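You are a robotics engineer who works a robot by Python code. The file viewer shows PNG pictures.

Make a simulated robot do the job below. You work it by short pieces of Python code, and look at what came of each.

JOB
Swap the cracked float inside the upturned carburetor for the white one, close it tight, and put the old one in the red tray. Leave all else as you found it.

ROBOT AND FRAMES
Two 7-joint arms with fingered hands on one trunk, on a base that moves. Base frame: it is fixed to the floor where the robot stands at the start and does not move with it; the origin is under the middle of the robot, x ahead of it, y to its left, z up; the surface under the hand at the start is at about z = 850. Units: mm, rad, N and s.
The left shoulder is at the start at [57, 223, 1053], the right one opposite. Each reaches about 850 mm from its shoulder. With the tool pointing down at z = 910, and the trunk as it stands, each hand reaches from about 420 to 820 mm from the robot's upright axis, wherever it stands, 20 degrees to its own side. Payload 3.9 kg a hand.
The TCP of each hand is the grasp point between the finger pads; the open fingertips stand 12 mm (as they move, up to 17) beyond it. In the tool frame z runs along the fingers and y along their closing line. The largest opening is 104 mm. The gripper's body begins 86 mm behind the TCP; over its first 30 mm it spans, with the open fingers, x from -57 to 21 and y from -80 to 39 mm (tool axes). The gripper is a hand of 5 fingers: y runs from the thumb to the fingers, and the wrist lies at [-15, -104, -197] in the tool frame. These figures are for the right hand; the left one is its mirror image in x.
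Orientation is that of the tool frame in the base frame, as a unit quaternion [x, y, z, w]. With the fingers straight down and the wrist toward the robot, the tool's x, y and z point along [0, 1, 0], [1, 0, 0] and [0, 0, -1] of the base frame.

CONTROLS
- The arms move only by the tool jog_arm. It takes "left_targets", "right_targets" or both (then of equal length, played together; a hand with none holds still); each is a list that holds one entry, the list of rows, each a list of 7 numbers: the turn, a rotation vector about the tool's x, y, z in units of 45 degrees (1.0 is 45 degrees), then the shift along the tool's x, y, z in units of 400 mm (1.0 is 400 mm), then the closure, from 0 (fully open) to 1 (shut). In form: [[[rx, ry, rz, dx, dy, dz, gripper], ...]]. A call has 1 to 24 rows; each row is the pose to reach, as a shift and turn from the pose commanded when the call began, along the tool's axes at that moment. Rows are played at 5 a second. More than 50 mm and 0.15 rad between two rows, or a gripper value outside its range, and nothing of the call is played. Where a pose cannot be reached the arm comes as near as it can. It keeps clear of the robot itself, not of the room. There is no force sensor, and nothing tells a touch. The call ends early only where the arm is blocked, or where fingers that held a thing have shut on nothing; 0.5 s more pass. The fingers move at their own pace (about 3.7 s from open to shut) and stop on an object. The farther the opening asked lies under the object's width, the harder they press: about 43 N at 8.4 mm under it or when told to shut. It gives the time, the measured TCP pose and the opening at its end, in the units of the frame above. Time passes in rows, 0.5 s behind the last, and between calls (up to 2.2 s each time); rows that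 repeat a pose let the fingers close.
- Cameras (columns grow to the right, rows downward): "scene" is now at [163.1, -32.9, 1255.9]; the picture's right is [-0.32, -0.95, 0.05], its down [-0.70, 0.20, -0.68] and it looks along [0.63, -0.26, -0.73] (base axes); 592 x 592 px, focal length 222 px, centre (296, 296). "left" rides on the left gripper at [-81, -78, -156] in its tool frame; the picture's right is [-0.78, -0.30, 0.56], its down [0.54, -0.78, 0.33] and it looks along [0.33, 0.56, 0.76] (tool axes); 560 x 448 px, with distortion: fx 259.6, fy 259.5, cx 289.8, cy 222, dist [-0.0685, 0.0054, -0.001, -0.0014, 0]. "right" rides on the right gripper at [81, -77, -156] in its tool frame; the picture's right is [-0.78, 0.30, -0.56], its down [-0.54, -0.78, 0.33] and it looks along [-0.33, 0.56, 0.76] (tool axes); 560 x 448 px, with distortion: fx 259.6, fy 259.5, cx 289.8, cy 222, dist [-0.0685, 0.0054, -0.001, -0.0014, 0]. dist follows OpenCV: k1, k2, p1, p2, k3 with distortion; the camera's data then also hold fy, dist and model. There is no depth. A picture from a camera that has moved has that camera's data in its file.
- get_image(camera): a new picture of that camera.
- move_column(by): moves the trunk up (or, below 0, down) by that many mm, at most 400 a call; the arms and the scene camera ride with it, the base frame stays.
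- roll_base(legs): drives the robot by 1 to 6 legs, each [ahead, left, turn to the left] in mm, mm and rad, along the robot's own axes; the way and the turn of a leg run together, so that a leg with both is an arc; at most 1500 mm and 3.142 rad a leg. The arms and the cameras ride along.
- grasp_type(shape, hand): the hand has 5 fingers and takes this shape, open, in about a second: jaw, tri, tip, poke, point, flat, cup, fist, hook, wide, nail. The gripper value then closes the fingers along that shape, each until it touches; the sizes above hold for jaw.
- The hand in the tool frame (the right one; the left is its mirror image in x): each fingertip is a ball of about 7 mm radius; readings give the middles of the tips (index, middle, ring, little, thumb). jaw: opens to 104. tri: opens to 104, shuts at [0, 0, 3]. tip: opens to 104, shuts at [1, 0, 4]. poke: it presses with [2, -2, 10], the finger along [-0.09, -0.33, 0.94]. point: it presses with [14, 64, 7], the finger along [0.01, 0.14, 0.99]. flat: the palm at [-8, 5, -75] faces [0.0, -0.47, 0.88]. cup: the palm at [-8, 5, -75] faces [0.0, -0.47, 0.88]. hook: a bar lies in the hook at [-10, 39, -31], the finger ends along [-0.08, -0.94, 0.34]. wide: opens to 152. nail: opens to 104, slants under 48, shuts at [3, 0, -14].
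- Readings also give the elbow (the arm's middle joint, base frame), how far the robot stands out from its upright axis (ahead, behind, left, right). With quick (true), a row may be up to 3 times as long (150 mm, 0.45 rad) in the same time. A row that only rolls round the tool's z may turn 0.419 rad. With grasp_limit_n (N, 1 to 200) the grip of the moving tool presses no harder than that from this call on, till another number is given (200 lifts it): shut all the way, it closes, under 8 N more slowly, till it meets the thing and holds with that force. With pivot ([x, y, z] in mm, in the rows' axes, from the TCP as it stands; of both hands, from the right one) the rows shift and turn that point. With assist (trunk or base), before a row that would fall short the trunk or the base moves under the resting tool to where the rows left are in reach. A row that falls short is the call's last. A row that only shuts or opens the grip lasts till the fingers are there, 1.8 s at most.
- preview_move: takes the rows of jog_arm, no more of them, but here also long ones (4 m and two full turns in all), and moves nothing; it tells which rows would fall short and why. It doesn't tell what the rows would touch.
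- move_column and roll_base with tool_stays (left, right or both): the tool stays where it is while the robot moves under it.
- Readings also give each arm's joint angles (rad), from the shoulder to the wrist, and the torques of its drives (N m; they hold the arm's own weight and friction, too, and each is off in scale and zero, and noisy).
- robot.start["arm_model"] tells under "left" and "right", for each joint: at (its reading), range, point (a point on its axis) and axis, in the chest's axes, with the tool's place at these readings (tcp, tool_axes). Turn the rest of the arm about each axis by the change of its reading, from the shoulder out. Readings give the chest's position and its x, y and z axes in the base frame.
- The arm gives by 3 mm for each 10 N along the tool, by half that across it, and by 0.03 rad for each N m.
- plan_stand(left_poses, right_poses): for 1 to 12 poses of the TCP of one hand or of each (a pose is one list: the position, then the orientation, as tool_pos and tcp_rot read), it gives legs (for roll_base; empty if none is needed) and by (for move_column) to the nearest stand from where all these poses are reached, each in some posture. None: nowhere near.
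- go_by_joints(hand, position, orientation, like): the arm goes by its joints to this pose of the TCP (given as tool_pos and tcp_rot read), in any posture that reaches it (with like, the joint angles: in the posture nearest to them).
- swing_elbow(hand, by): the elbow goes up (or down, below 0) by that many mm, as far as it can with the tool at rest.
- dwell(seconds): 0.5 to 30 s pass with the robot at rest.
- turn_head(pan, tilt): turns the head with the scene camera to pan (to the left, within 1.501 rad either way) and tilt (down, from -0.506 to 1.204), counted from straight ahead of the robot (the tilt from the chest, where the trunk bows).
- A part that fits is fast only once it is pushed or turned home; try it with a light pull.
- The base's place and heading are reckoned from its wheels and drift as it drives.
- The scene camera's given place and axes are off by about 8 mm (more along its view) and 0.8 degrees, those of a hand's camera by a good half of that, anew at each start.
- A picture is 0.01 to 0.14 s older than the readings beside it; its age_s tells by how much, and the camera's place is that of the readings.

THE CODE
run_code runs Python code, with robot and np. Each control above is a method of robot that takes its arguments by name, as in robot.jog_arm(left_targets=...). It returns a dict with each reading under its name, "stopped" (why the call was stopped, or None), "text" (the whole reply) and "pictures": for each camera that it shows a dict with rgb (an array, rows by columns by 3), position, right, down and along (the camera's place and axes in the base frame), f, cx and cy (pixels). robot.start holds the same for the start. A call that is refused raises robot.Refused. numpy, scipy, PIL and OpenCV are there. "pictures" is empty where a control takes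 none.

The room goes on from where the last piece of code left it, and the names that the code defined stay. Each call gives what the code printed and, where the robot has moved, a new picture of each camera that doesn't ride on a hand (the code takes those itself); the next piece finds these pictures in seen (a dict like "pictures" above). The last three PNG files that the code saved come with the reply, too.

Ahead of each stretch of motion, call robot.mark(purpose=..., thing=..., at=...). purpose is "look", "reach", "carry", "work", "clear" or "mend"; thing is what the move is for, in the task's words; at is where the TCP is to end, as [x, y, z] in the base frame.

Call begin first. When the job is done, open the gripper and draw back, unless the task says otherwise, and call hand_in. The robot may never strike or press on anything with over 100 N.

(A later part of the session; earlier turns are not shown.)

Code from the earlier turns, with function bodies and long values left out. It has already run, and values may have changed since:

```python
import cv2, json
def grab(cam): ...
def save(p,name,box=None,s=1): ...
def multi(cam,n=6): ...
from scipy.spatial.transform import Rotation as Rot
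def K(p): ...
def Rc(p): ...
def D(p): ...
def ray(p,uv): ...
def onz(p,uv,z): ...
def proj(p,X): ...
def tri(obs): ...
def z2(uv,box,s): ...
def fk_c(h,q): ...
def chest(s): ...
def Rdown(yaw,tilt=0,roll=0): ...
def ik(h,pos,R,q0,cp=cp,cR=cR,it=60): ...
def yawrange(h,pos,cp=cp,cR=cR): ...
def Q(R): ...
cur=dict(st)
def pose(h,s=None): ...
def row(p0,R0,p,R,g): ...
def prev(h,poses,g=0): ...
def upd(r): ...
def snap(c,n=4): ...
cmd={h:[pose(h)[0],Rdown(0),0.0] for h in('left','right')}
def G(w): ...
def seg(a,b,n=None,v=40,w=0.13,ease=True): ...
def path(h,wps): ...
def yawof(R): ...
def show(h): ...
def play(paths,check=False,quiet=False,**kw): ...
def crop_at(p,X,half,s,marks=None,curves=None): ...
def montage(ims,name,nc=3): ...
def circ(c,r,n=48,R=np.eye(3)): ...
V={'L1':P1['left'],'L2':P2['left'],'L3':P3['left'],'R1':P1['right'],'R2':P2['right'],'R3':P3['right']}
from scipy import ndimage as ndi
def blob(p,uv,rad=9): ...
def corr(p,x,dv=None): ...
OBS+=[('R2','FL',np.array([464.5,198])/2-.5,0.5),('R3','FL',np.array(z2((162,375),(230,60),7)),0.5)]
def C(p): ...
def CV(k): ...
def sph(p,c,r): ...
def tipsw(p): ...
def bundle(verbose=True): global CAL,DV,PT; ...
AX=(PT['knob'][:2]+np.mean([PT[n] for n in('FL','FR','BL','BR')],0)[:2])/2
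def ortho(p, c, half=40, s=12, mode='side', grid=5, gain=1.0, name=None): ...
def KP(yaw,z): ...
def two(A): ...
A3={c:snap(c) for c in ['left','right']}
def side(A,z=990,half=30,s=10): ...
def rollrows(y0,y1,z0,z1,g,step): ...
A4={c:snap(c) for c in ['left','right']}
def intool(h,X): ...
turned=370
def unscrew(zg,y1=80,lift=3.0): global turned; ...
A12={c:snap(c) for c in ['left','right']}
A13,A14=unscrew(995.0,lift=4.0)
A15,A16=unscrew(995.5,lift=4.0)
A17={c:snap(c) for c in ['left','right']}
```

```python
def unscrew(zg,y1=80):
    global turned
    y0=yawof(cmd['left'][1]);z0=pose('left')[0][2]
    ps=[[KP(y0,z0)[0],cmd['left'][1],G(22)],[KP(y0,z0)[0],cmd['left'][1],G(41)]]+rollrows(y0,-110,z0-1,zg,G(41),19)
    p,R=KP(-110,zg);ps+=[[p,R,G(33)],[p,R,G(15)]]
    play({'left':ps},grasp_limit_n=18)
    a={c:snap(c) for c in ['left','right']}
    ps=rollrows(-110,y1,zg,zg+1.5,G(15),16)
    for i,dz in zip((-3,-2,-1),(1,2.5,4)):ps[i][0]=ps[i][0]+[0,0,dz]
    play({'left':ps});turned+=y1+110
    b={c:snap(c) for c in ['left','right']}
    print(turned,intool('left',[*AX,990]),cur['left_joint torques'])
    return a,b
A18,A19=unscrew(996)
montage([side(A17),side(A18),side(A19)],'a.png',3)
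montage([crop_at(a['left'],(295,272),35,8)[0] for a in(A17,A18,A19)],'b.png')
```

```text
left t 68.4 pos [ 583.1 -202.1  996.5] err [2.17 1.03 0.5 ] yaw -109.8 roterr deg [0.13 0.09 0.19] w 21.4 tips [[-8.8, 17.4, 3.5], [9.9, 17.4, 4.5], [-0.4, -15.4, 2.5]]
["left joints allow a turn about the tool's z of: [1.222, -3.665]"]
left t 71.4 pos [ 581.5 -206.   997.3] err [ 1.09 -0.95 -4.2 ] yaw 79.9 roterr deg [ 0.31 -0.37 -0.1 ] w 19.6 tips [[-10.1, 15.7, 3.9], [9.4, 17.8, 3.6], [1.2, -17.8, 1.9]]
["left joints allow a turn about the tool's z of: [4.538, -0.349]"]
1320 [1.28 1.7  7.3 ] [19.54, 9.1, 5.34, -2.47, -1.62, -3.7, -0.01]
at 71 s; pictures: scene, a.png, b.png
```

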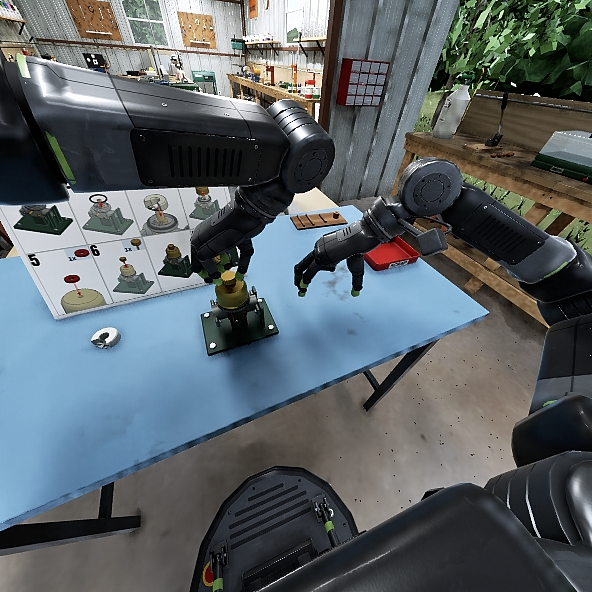

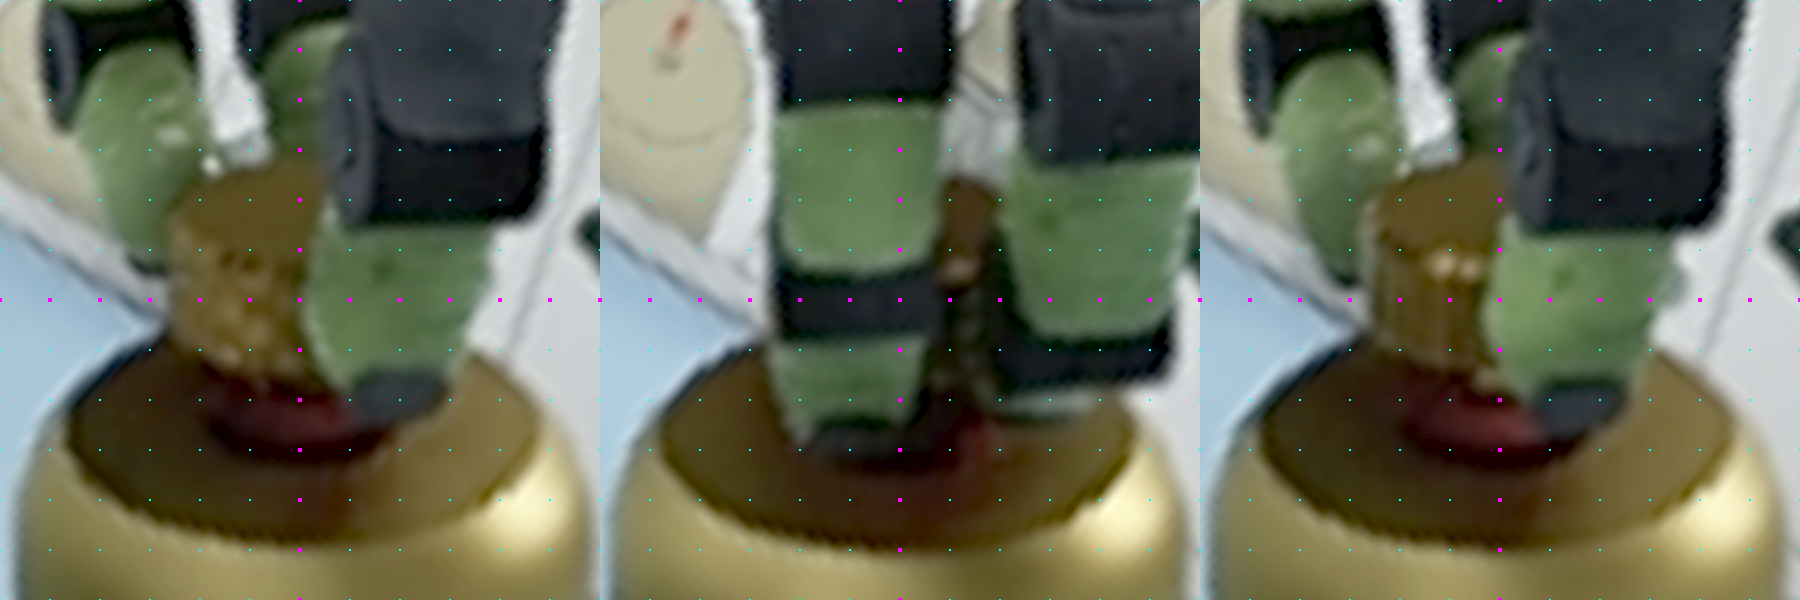

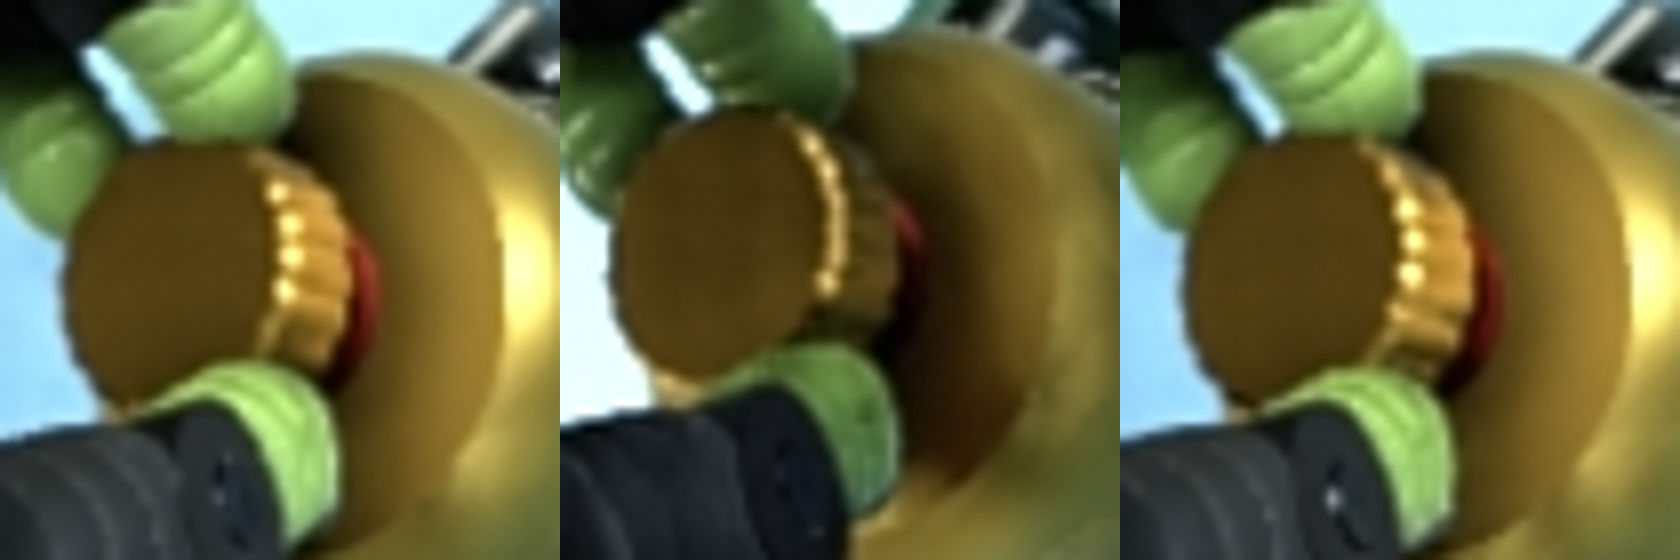

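```python
A20,A21=unscrew(996.8)
montage([side(A19),side(A20),side(A21)],'a.png',3)
montage([crop_at(a['left'],(295,272),35,8)[0] for a in(A19,A20,A21)],'b.png')
```

```text
left t 77.4 pos [ 581.3 -202.7  996.5] err [ 0.37  0.43 -0.3 ] yaw -109.9 roterr deg [-0.25 -0.07  0.08] w 20.0 tips [[-9.5, 15.6, 3.9], [8.6, 17.7, 3.7], [0.3, -15.3, 1.8]]
["left joints allow a turn about the tool's z of: [1.222, -3.665]"]
left t 81.1 pos [ 581.4 -204.6 1001.6] err [ 0.99  0.45 -0.7 ] yaw 80.0 roterr deg [-0.03 -0.34  0.02] w 19.3 tips [[-7.8, 16.4, 3.3], [8.9, 16.6, 3.6], [0.1, -16.9, 2.9]]
["left joints allow a turn about the tool's z of: [4.538, -0.349]"]
1510 [ 0.97  0.38 11.59] [14.14, 6.09, 4.62, -0.38, -0.71, -1.09, -0.21]
at 81 s; pictures: scene, a.png, b.png
```

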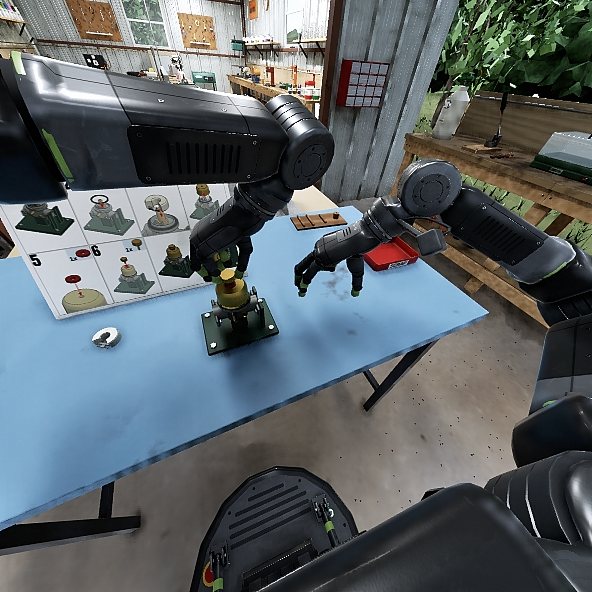

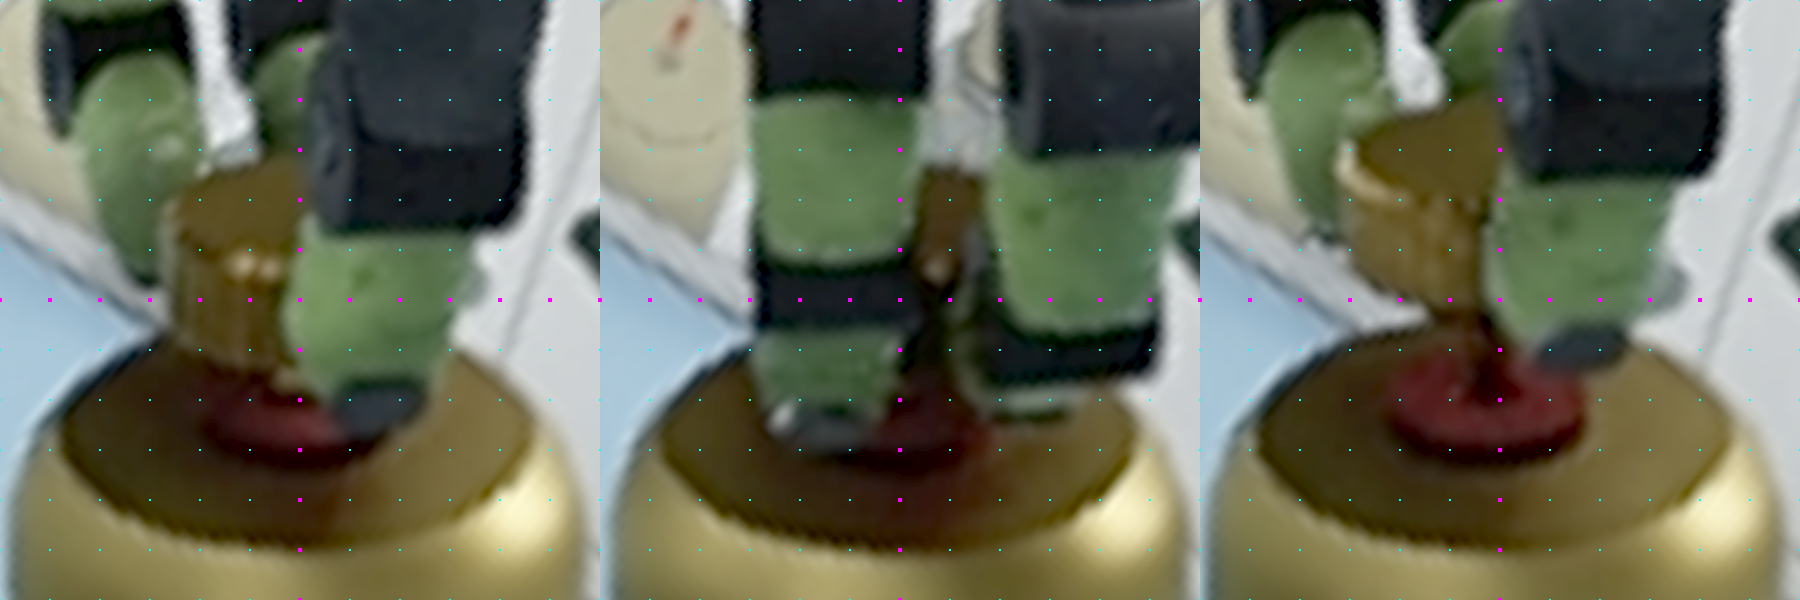

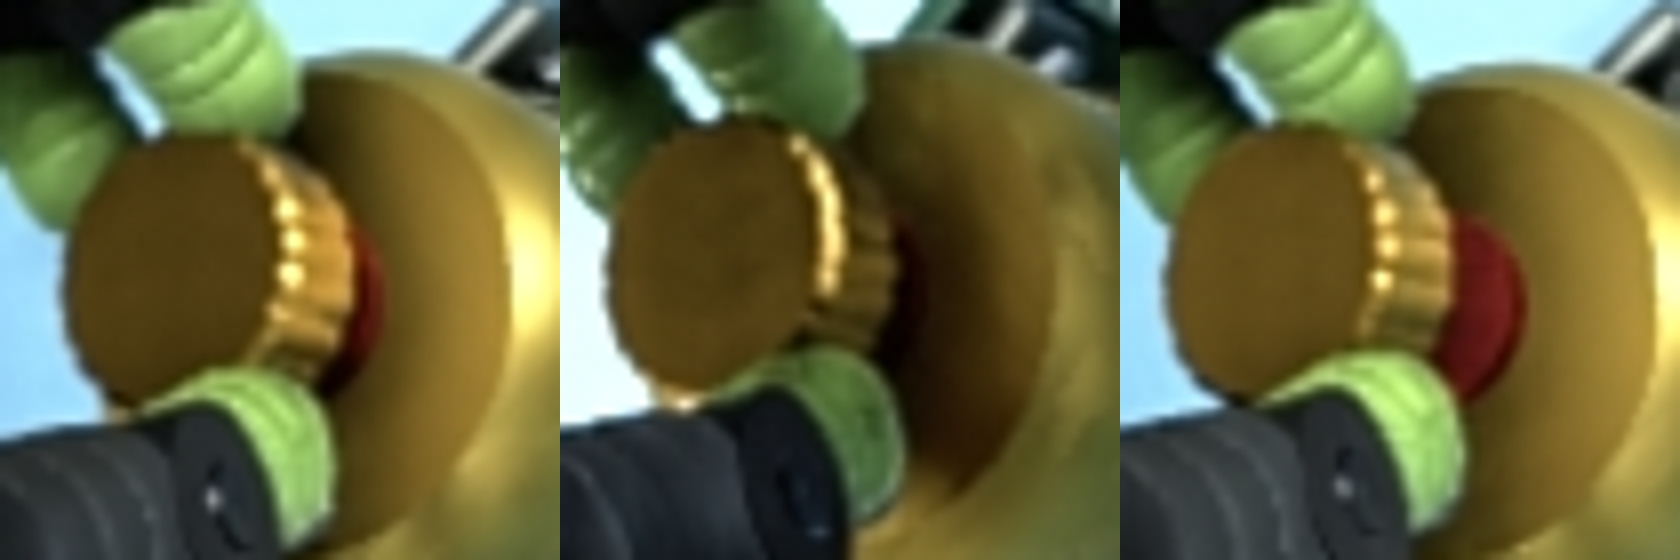

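```python
p,R=KP(80,1022)
robot.mark(purpose='carry',thing='carburetor thumb screw: lift out',at=p.tolist())
r=play({'left':path('left',[(p+[0.5,0,0],R,None,dict(n=6))])})
A22={c:snap(c) for c in ['left','right','scene']}
montage([side(A21,1000,35),side(A22,1000,35)],'a.png',3)
montage([crop_at(a['left'],(305,272),40,8)[0] for a in(A21,A22)],'b.png')
crop_at(A22['scene'],[*AX,1000],30,12)[0].save('c.png')
```

```text
left t 82.8 pos [ 580.9 -202.5 1021.1] err [-0.01  2.55 -0.9 ] yaw 80.0 roterr deg [-0.03 -0.34  0.02] w 19.2 tips [[-7.8, 16.4, 3.3], [8.6, 17.3, 4.1], [0.1, -16.9, 2.9]]
["left joints allow a turn about the tool's z of: [4.363, -0.175]"]
at 83 s; pictures: scene, a.png, b.png, c.png
```

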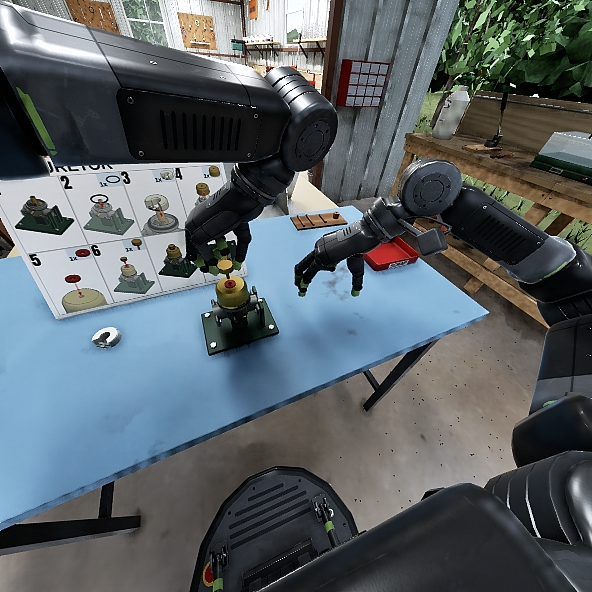

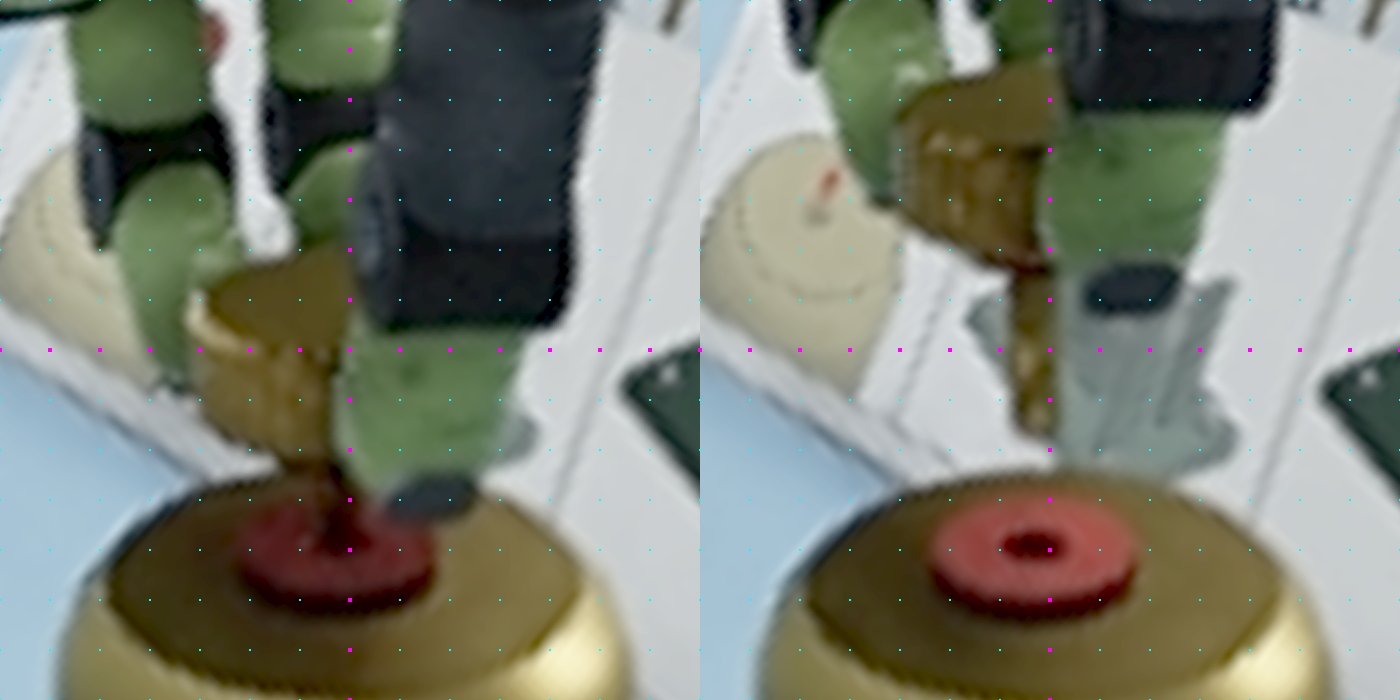

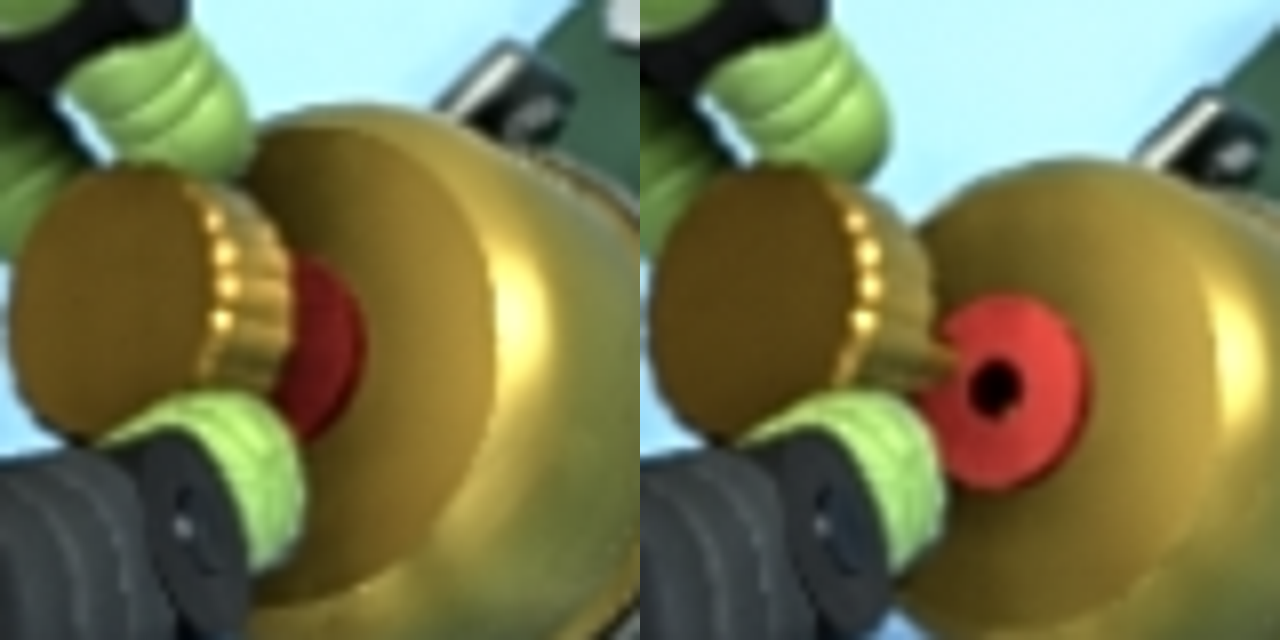

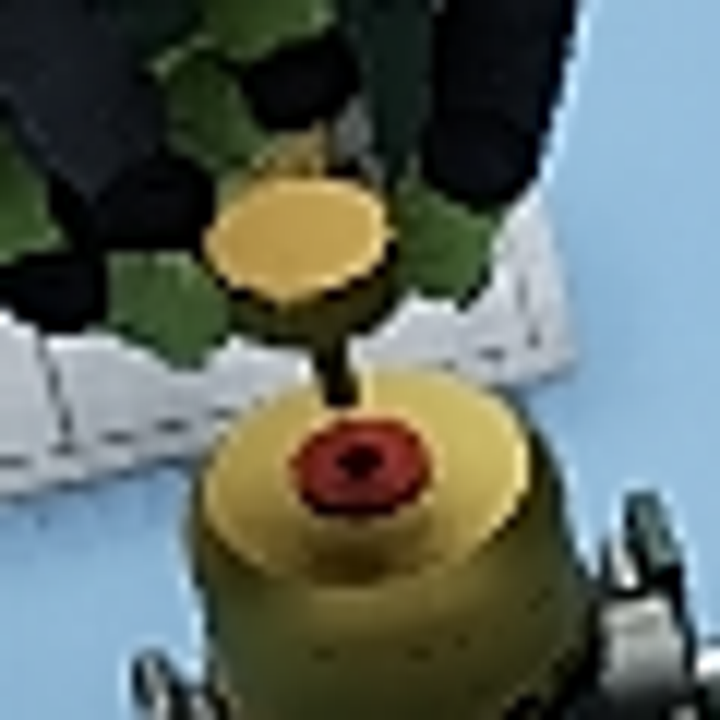

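```python
from scipy.interpolate import CubicSpline
def curve(h,pts,R1,g1,n,hold=0,rspan=(0,1),gspan=(0,1),e=0.6):
    p0,R0,g0=cmd[h];pts=np.array([p0]+[np.array(x,float) for x in pts])
    if R1 is None:R1=R0
    if g1 is None:g1=g0
    # Bezier through control points, sampled by arc length with soft start and stop
    from scipy.special import comb
    t=np.linspace(0,1,400);m=len(pts)-1
    B=sum(comb(m,i)*((t**i)*(1-t)**(m-i))[:,None]*pts[i] for i in range(m+1))
    s=np.r_[0,np.cumsum(np.linalg.norm(np.diff(B,axis=0),axis=1))];s/=max(s[-1],1e-9)
    rv=Rot.from_matrix(R0.T@R1).as_rotvec();out=[[p0.copy(),R0,g0] for _ in range(hold)]
    for i in range(1,n+1):
        u=i/n;a=u-e*np.sin(2*np.pi*u)/(2*np.pi)
        b=np.clip((u-rspan[0])/(rspan[1]-rspan[0]),0,1);b=b-0.12*np.sin(2*np.pi*b)/(2*np.pi)
        c=np.clip((u-gspan[0])/(gspan[1]-gspan[0]),0,1)
        out.append([np.array([np.interp(a,s,B[:,k]) for k in range(3)]),R0@Rot.from_rotvec(rv*b).as_matrix(),g0+(g1-g0)*c])
    return out
def steps(h,ps):
    a=[cmd[h]]+ps
    return max(np.linalg.norm(x[0]-y[0]) for x,y in zip(a,a[1:])),max(Rot.from_matrix(x[1].T@y[1]).magnitude() for x,y in zip(a,a[1:]))
pl=curve('left',[[575,-170,1080],[480,170,1020]],Rdown(-70),None,21);pl+= [pl[-1]]*0
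pr=curve('right',[[540,-370,1040],[AX[0],AX[1],1040],[AX[0],AX[1],1002]],Rdown(70),G(80),11,hold=10)
print(steps('left',pl),steps('right',pr))
play({'left':pl,'right':pr},check=True)
```

```text
(np.float64(30.25872993506975), 0.13957060176006958) (np.float64(32.64075286868279), 0.00028057066007684985)
21 every row is in reach
left fingertips at the last pose, as now bent (base frame): [[478.0, 153.0, 1015.0], [495.0, 157.0, 1015.0], [502.0, 183.0, 1085.0], [513.0, 188.0, 1090.0], [474.0, 187.0, 1016.0]]
right fingertips at the last pose, as now bent (base frame): [[590.0, -152.0, 998.0], [607.0, -158.0, 998.0], [601.0, -219.0, 1057.0], [612.0, -224.0, 1063.0], [562.0, -254.0, 999.0]]
at 83 s; pictures: scene
```

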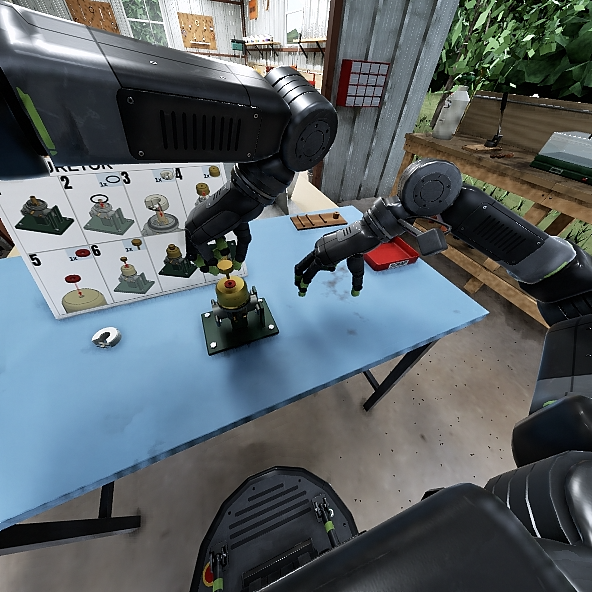

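```python
robot.mark(purpose='reach',thing='carburetor float bowl',at=[float(AX[0]),float(AX[1]),965])
r=play({'left':pl,'right':pr})
B0={c:snap(c) for c in ['left','right','scene']}
save(B0['left'],'a.png',s=2);save(B0['right'],'b.png',s=2)
ortho(C(B0['right']),[*AX,978],40,10,'top',gain=1.3,name='c.png')
```

```text
left t 88.1 pos [ 479.   170.3 1019.9] err [-1.   0.3 -0.1] yaw -69.5 roterr deg [-0.32 -0.17  0.51] w 19.2 tips [[-7.8, 16.4, 3.3], [8.6, 17.3, 4.1], [0.9, -15.7, 2.4]]
right t 88.1 pos [ 580.  -203.8 1001.7] err [-0.58  0.27 -0.3 ] yaw 70.0 roterr deg [ 0.11 -0.02 -0.04] w 79.3 tips [[9.3, 47.6, 3.5], [-9.3, 48.7, 4.1], [-0.2, -47.5, 2.9]]
["left joints allow a turn about the tool's z of: [2.269, -3.491]", "right joints allow a turn about the tool's z of: [3.491, -2.618]"]
at 88 s; pictures: scene, a.png, b.png, c.png
```

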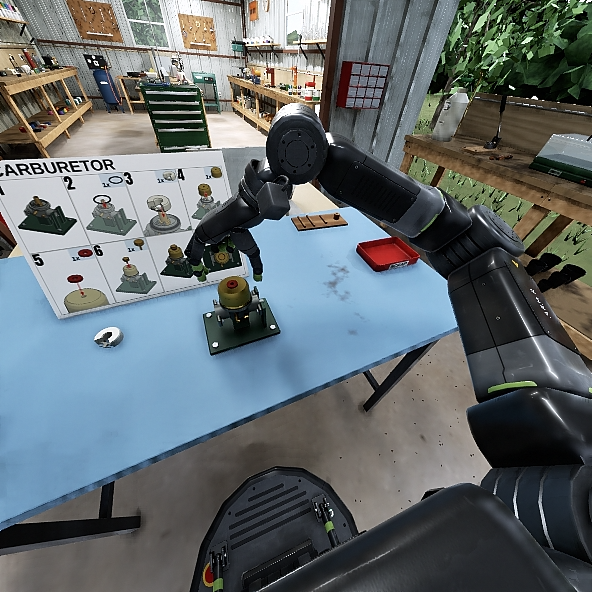

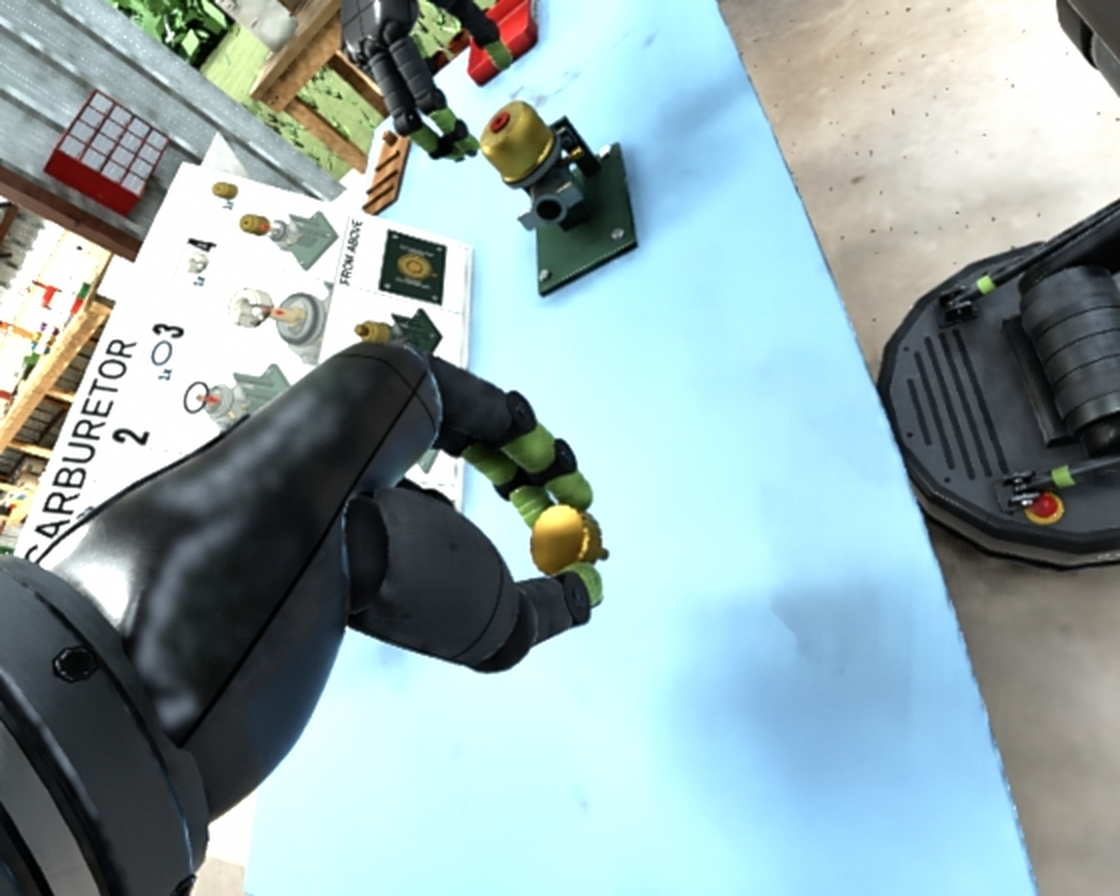

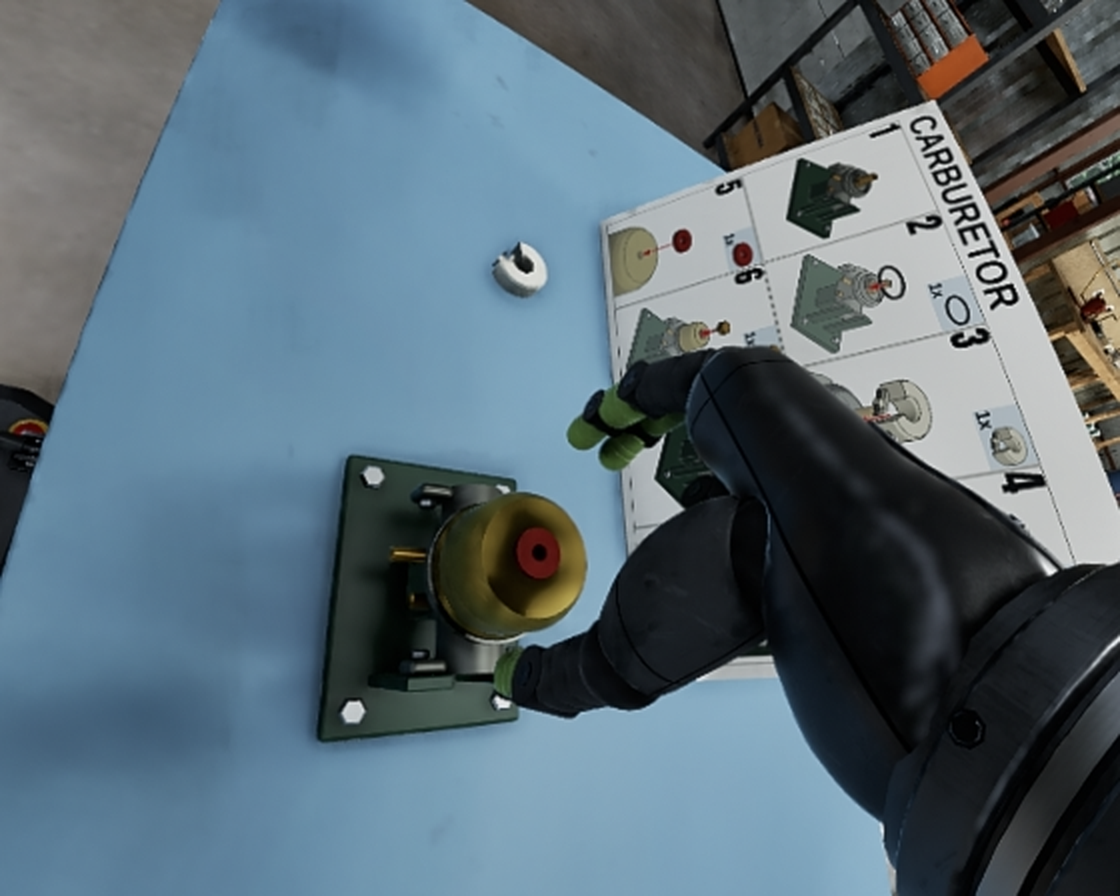

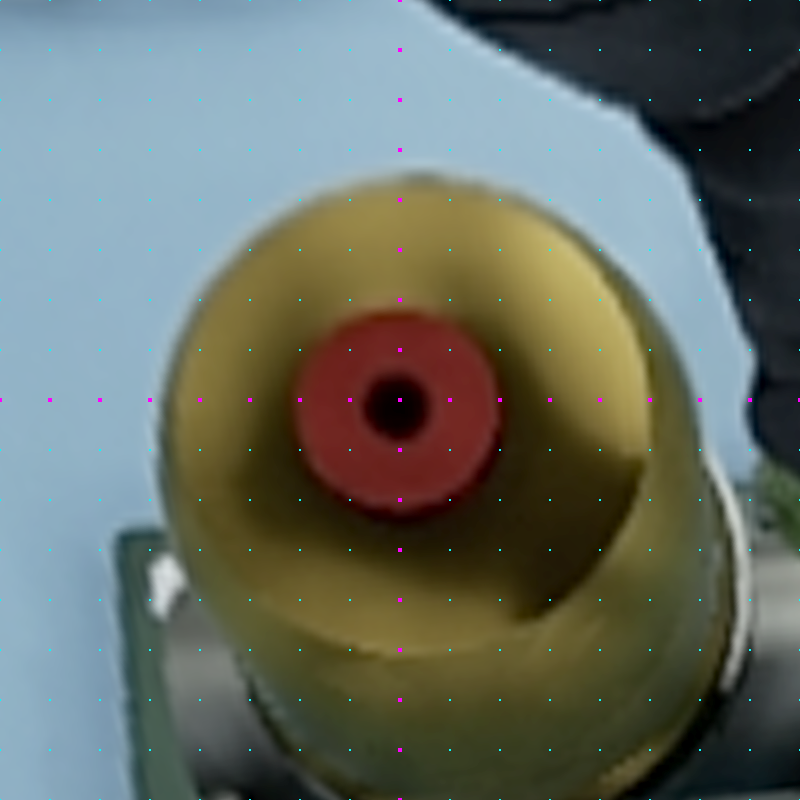

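```python
def addview(k,p,names,sig=0.35):
    V[k]=p
    for n in names:
        s0=proj(C(p),PT[n])[0];c,ar=blob(p,s0,11);print(k,n,c-s0,round(ar));OBS.append((k,n,c,sig))
addview('R4',B0['right'],['FL','FR']);addview('L4',A3['left'],['BL','BR','FR']);addview('L5',A22['left'],['BL','BR','FR']);addview('L6',A4['left'],['BL','FL'])
V['L7']=B0['left'];OBS+=[('L7','FL',np.array([617.5,235])/2-.5,.6),('L7','BL',np.array([543.5,275])/2-.5,.6),('L7','FR',np.array([604,151])/2-.5,.6)]
def redc(p,X,rad=18):
    u,v=np.round(proj(C(p),X)[0]).astype(int);a=p['rgb'][v-rad:v+rad+1,u-rad:u+rad+1].astype(float);a=cv2.resize(a,None,fx=6,fy=6,interpolation=cv2.INTER_CUBIC)
    s=a[...,0]-1.5*a[...,1];m=s>0.5*np.percentile(s[s>5],70);lab,n=ndi.label(m);m=ndi.binary_fill_holes(lab==(np.argmax(np.bincount(lab.ravel())[1:])+1));yy,xx=np.nonzero(m)
    return np.array([u-rad+(xx.mean()+.5)/6-.5,v-rad+(yy.mean()+.5)/6-.5])
for k in('R4','L5','L7'):OBS.append((k,'washer',redc(V[k],[*AX,979]),0.4))
OBS+=[('R4','sBL',np.array([601,222])/2-.5,1.),('R2','sBL',np.array([580,52])/2-.5,1.),('R3','sBL',np.array([655,104])/2-.5,1.),('L4','sBL',np.array([551,212])/2-.5,1.),('L4','sBR',np.array([987,444])/2-.5,1.)]
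bundle()
ims=[ortho(CV('R3'),PT['FR']+[-11,-13,-10],25,12,gain=1.8),ortho(CV('L7'),PT['FL']+[-13,11,-10],25,12,gain=1.3),ortho(CV('R4'),[*AX,862],85,3.53,'top',gain=1.5)]
montage(ims,'a.png')
```

```text
R4 FL [-0.82  0.7 ] 65
R4 FR [-1.02  0.05] 92
L4 BL [0.77 0.59] 55
L4 BR [0.74 0.84] 115
L4 FR [1.67 1.42] 114
L5 BL [0.99 0.88] 46
L5 BR [1.45 1.08] 106
L5 FR [1.89 1.18] 94
L6 BL [-0.56  1.06] 100
L6 FL [-0.12  1.16] 108
left [-2.37 -1.52  3.35] [-0.03 -0.39 -0.01] sd [0.71 0.57 0.63]
right [ 0.9   0.39 -0.63] [-0.1  -0.85  0.04] sd [0.9  0.7  0.72]
BL [ 617.43 -140.57  866.22] [0.31 0.34 0.64]
BR [ 626.44 -262.66  866.19] [0.34 0.33 0.65]
FL [ 535.63 -146.86  866.16] [0.32 0.32 0.64]
FR [ 544.69 -269.02  866.14] [0.32 0.31 0.62]
knob [ 580.81 -204.2   994.89] [0.32 0.33 0.58]
sBL [701.63 156.17 861.15] [2.9  6.39 4.07]
sBR [ 738.55 -251.99  852.26] [1.58 0.91 3.46]
sTR [ 889.13 -241.84 1115.41] [2.92 1.16 1.69]
sock [ 976.2  -639.11  878.49] [5.4  4.8  4.93]
tc [ 436.68 -819.83  845.67] [1.94 6.31 5.4 ]
washer [ 580.44 -204.02  978.29] [0.41 0.43 0.72]
rms 0.6158970290831605 [('R2', 'sBL', array([-0.9 ,  2.17]))]
L1 [-0.    0.02 -0.41] [0.01 0.   0.02]
L2 [-0.21 -0.62  0.35] [-0.09  0.07  0.03]
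L3 [ 0.11  0.1  -0.61] [ 0.04 -0.1  -0.03]
L4 [0.04 0.08 0.17] [ 0.05 -0.01 -0.03]
L5 [-0.31  0.3   0.26] [ 0.05  0.01 -0.04]
L6 [-0.34 -0.24 -0.07] [-0.03  0.05  0.05]
L7 [ 0.01  0.07 -0.22] [0.08 0.03 0.01]
R1 [ 0.06 -0.18  0.12] [-0.05 -0.03 -0.04]
R2 [0.23 0.21 0.2 ] [-0.01 -0.03 -0.01]
R3 [-0.06  0.04 -0.2 ] [-0.02  0.03  0.05]
R4 [0.5  0.12 0.34] [ 0.   -0.01 -0.  ]
at 88 s; pictures: a.png
```

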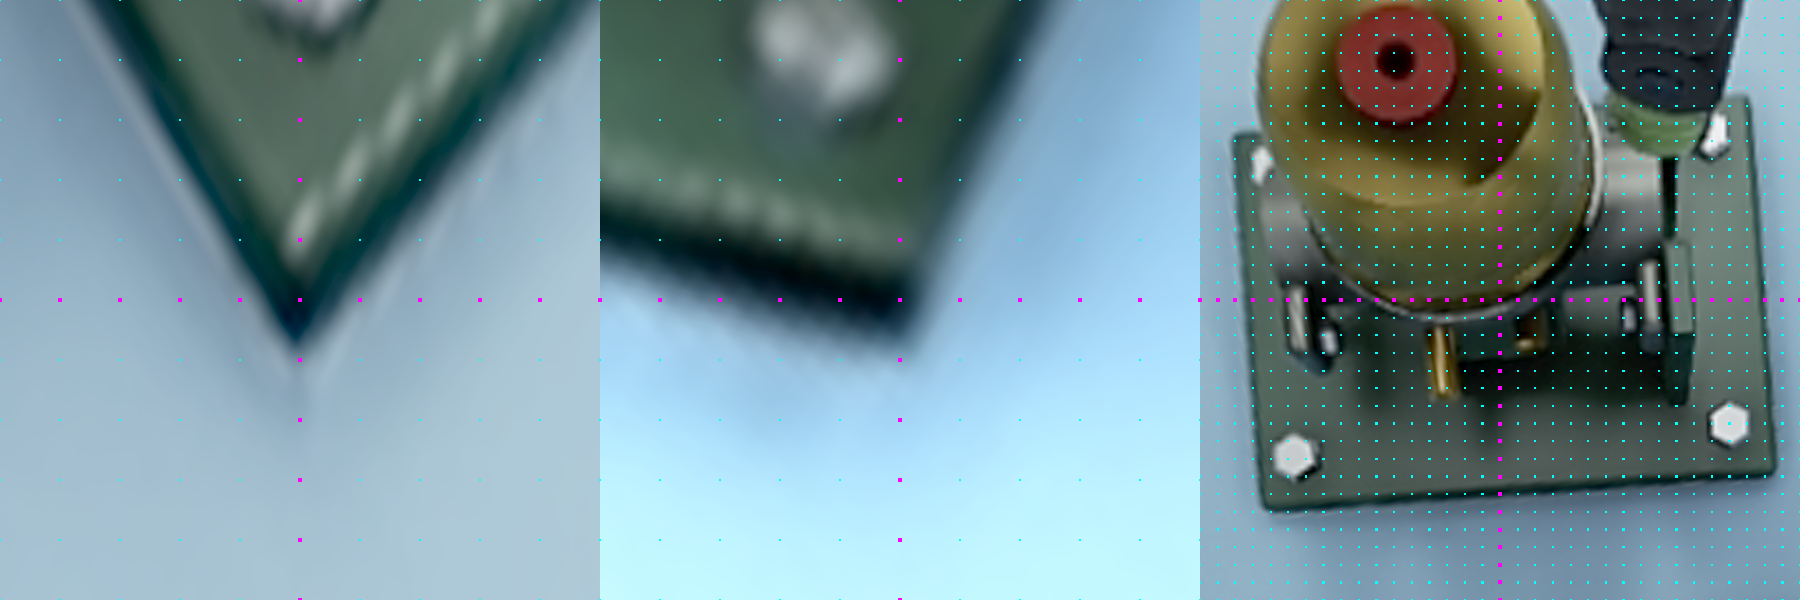

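```python
AX=np.array([580.8,-204.4])
pB=np.array([*AX,962.5]);RB=Rdown(70)
r=play({'right':path('right',[(pB,RB,G(72),dict(n=4))])},grasp_limit_n=20)
B1={c:snap(c) for c in ['left','right']}
ortho(C(B1['right']),[*AX,976],45,9,'top',gain=1.3,name='c.png')
```

```text
right t 89.2 pos [ 578.3 -204.2  962.2] err [-2.5  0.2 -0.3] yaw 70.1 roterr deg [ 0.09 -0.13  0.08] w 72.0 tips [[7.2, 43.2, 3.8], [-9.2, 43.2, 4.2], [-0.7, -43.5, 3.1]]
["right joints allow a turn about the tool's z of: [3.491, -2.793]"]
at 89 s; pictures: scene, c.png
```

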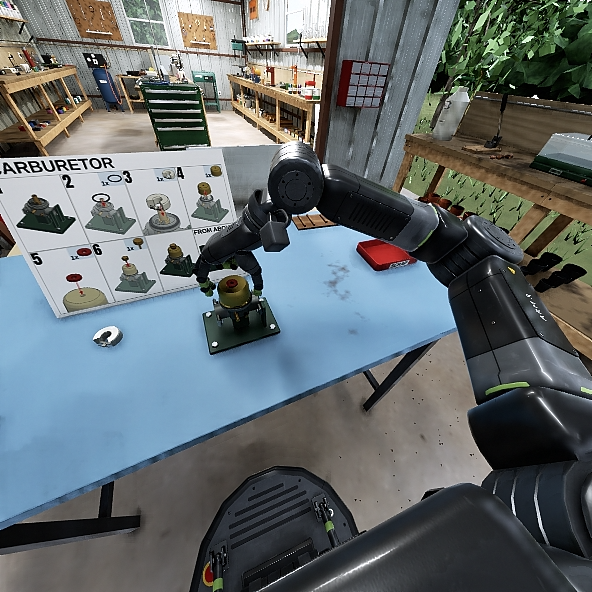

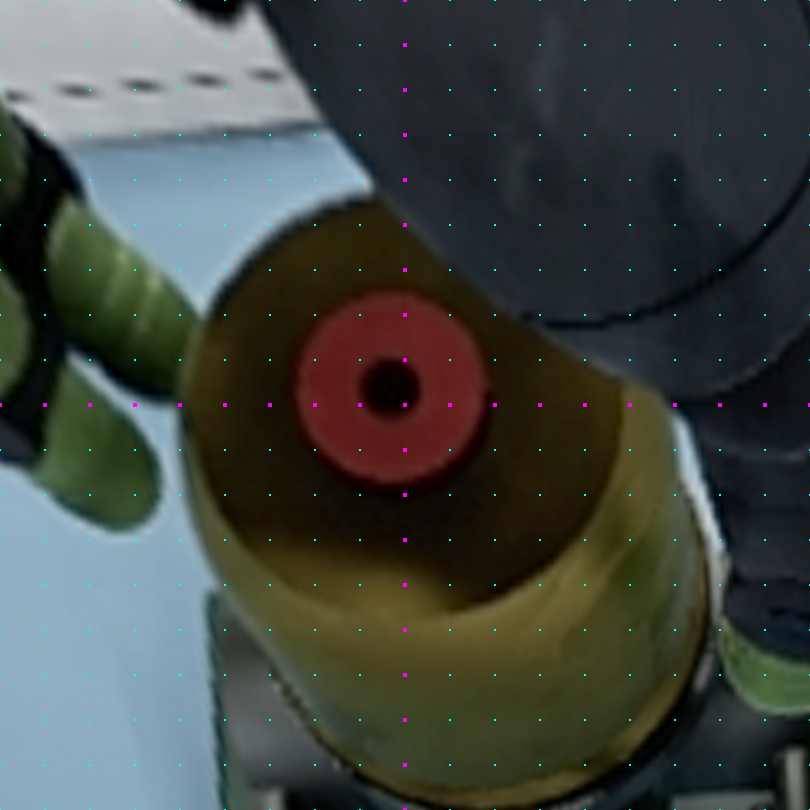

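```python
cmd['right'][0]+=np.array([-1.8,0,0])
r=play({'right':[[pB,RB,G(65)],[pB,RB,G(46)]]},grasp_limit_n=20)
B2={c:snap(c) for c in ['left','right']};print(cur['right_joint torques'])
robot.mark(purpose='carry',thing='carburetor float bowl: lift off',at=[float(AX[0]),float(AX[1]),1020])
r=play({'right':path('right',[(pB+[0,0,10],RB,None,dict(n=4))])})
B3={c:snap(c) for c in ['left','right','scene']};print(cur['right_joint torques'])
montage([crop_at(a['right'],(275,275),60,5)[0] for a in(B1,B2,B3)],'a.png')
montage([ortho(C(a['left']),[*AX,955],50,6,gain=1.2) for a in(B1,B2,B3)],'b.png')
```

```text
right t 90.9 pos [ 581.3 -204.9  962.5] err [ 0.5 -0.5  0. ] yaw 70.1 roterr deg [ 0.11 -0.02  0.08] w 47.8 tips [[9.1, 30.7, 4.0], [-9.7, 30.7, 3.9], [1.1, -33.3, 3.0]]
["right joints allow a turn about the tool's z of: [3.491, -2.793]"]
[22.6, -0.36, 7.02, -0.59, -0.03, 0.93, -0.07]
right t 92.1 pos [ 582.8 -205.2  971.4] err [ 2.  -0.8 -1.1] yaw 70.1 roterr deg [ 0.21 -0.15  0.08] w 48.8 tips [[9.1, 30.7, 4.0], [-9.4, 32.8, 4.1], [0.4, -35.2, 3.2]]
["right joints allow a turn about the tool's z of: [3.491, -2.618]"]
[22.66, 0.14, 7.12, -0.66, 0.06, 0.94, -0.08]
at 92 s; pictures: scene, a.png, b.png
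```

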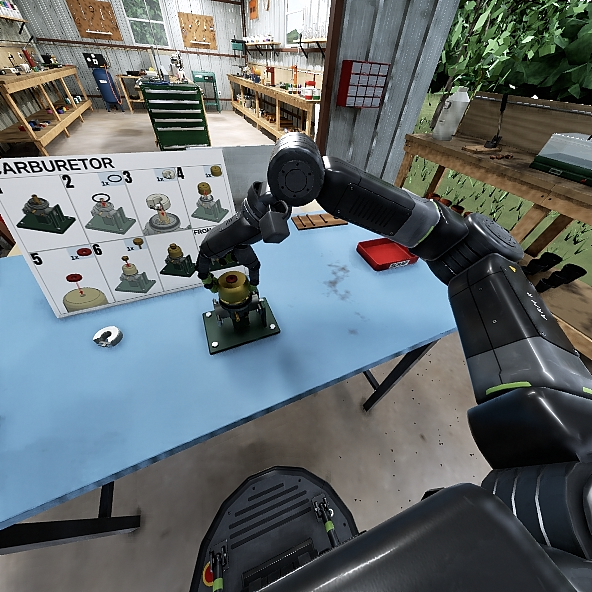

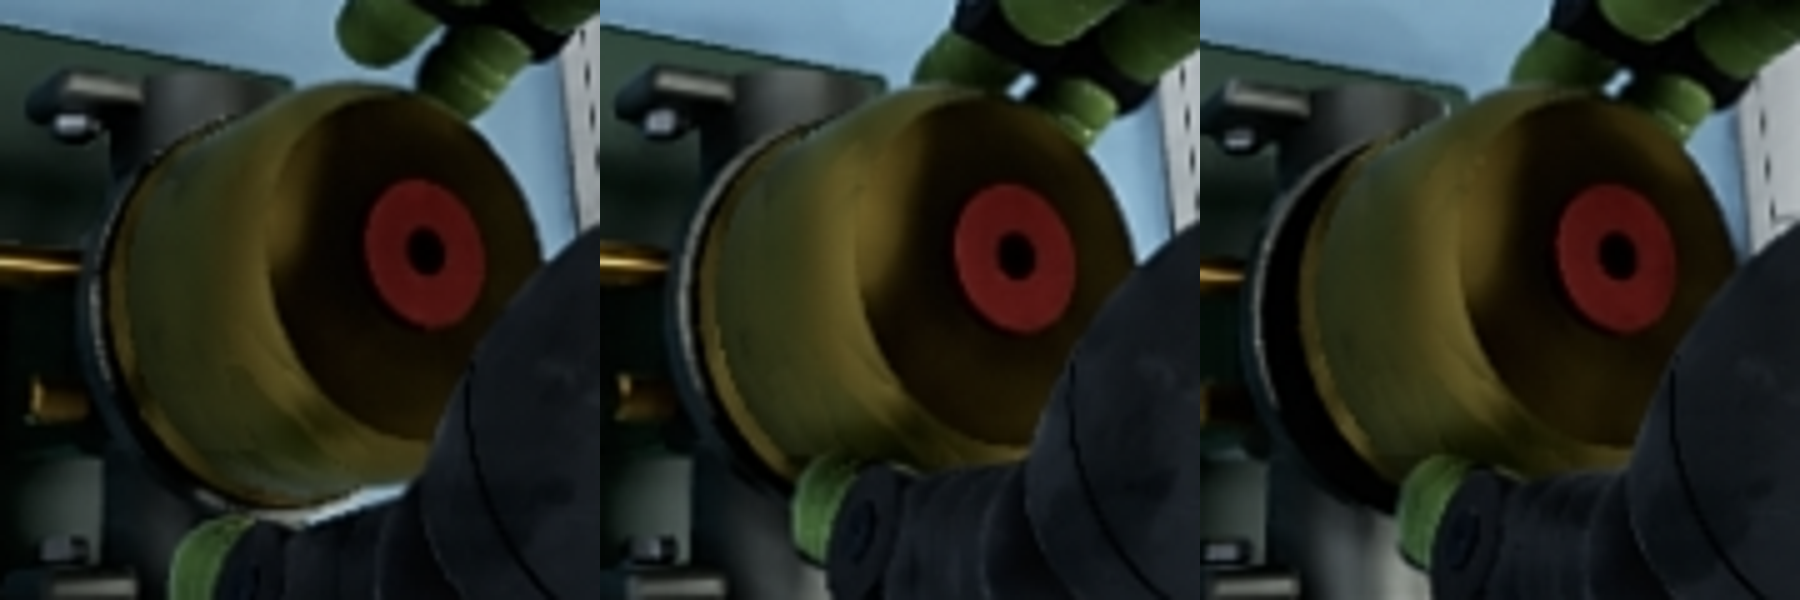

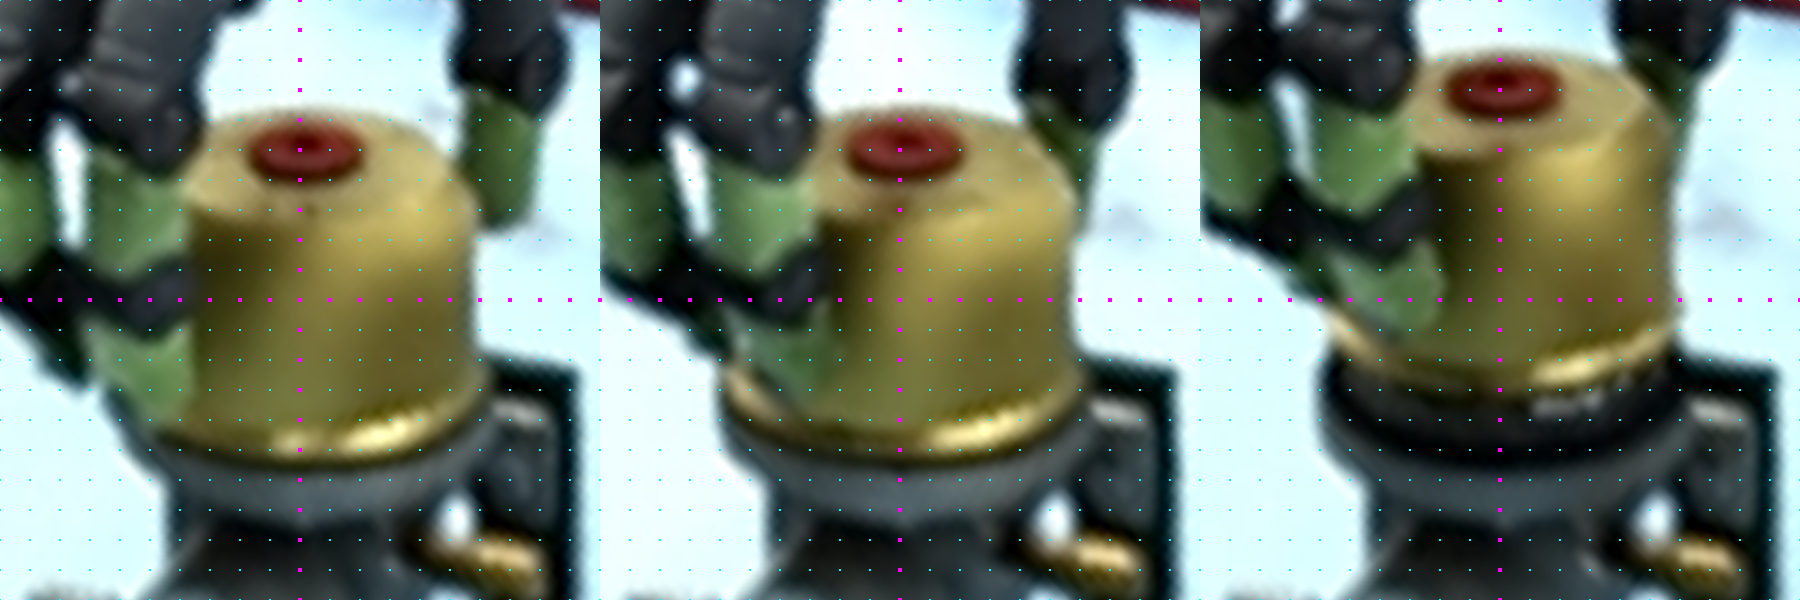

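```python
r=play({'right':curve('right',[pB+[-0.8,0.4,58]],None,None,6)})
B4={c:snap(c) for c in ['left','right','scene']}
montage([crop_at(B4['right'],(255,280),75,5)[0],ortho(C(B4['left']),[*AX,985],62.5,6,gain=1.2)],'a.png')
```

```text
right t 93.7 pos [ 581.3 -205.7 1020.9] err [ 1.3 -1.7  0.4] yaw 70.1 roterr deg [ 0.21 -0.15  0.08] w 48.8 tips [[9.1, 30.7, 4.0], [-9.1, 31.0, 3.7], [0.4, -35.2, 3.2]]
["right joints allow a turn about the tool's z of: [3.491, -2.094]"]
at 94 s; pictures: scene, a.png
```

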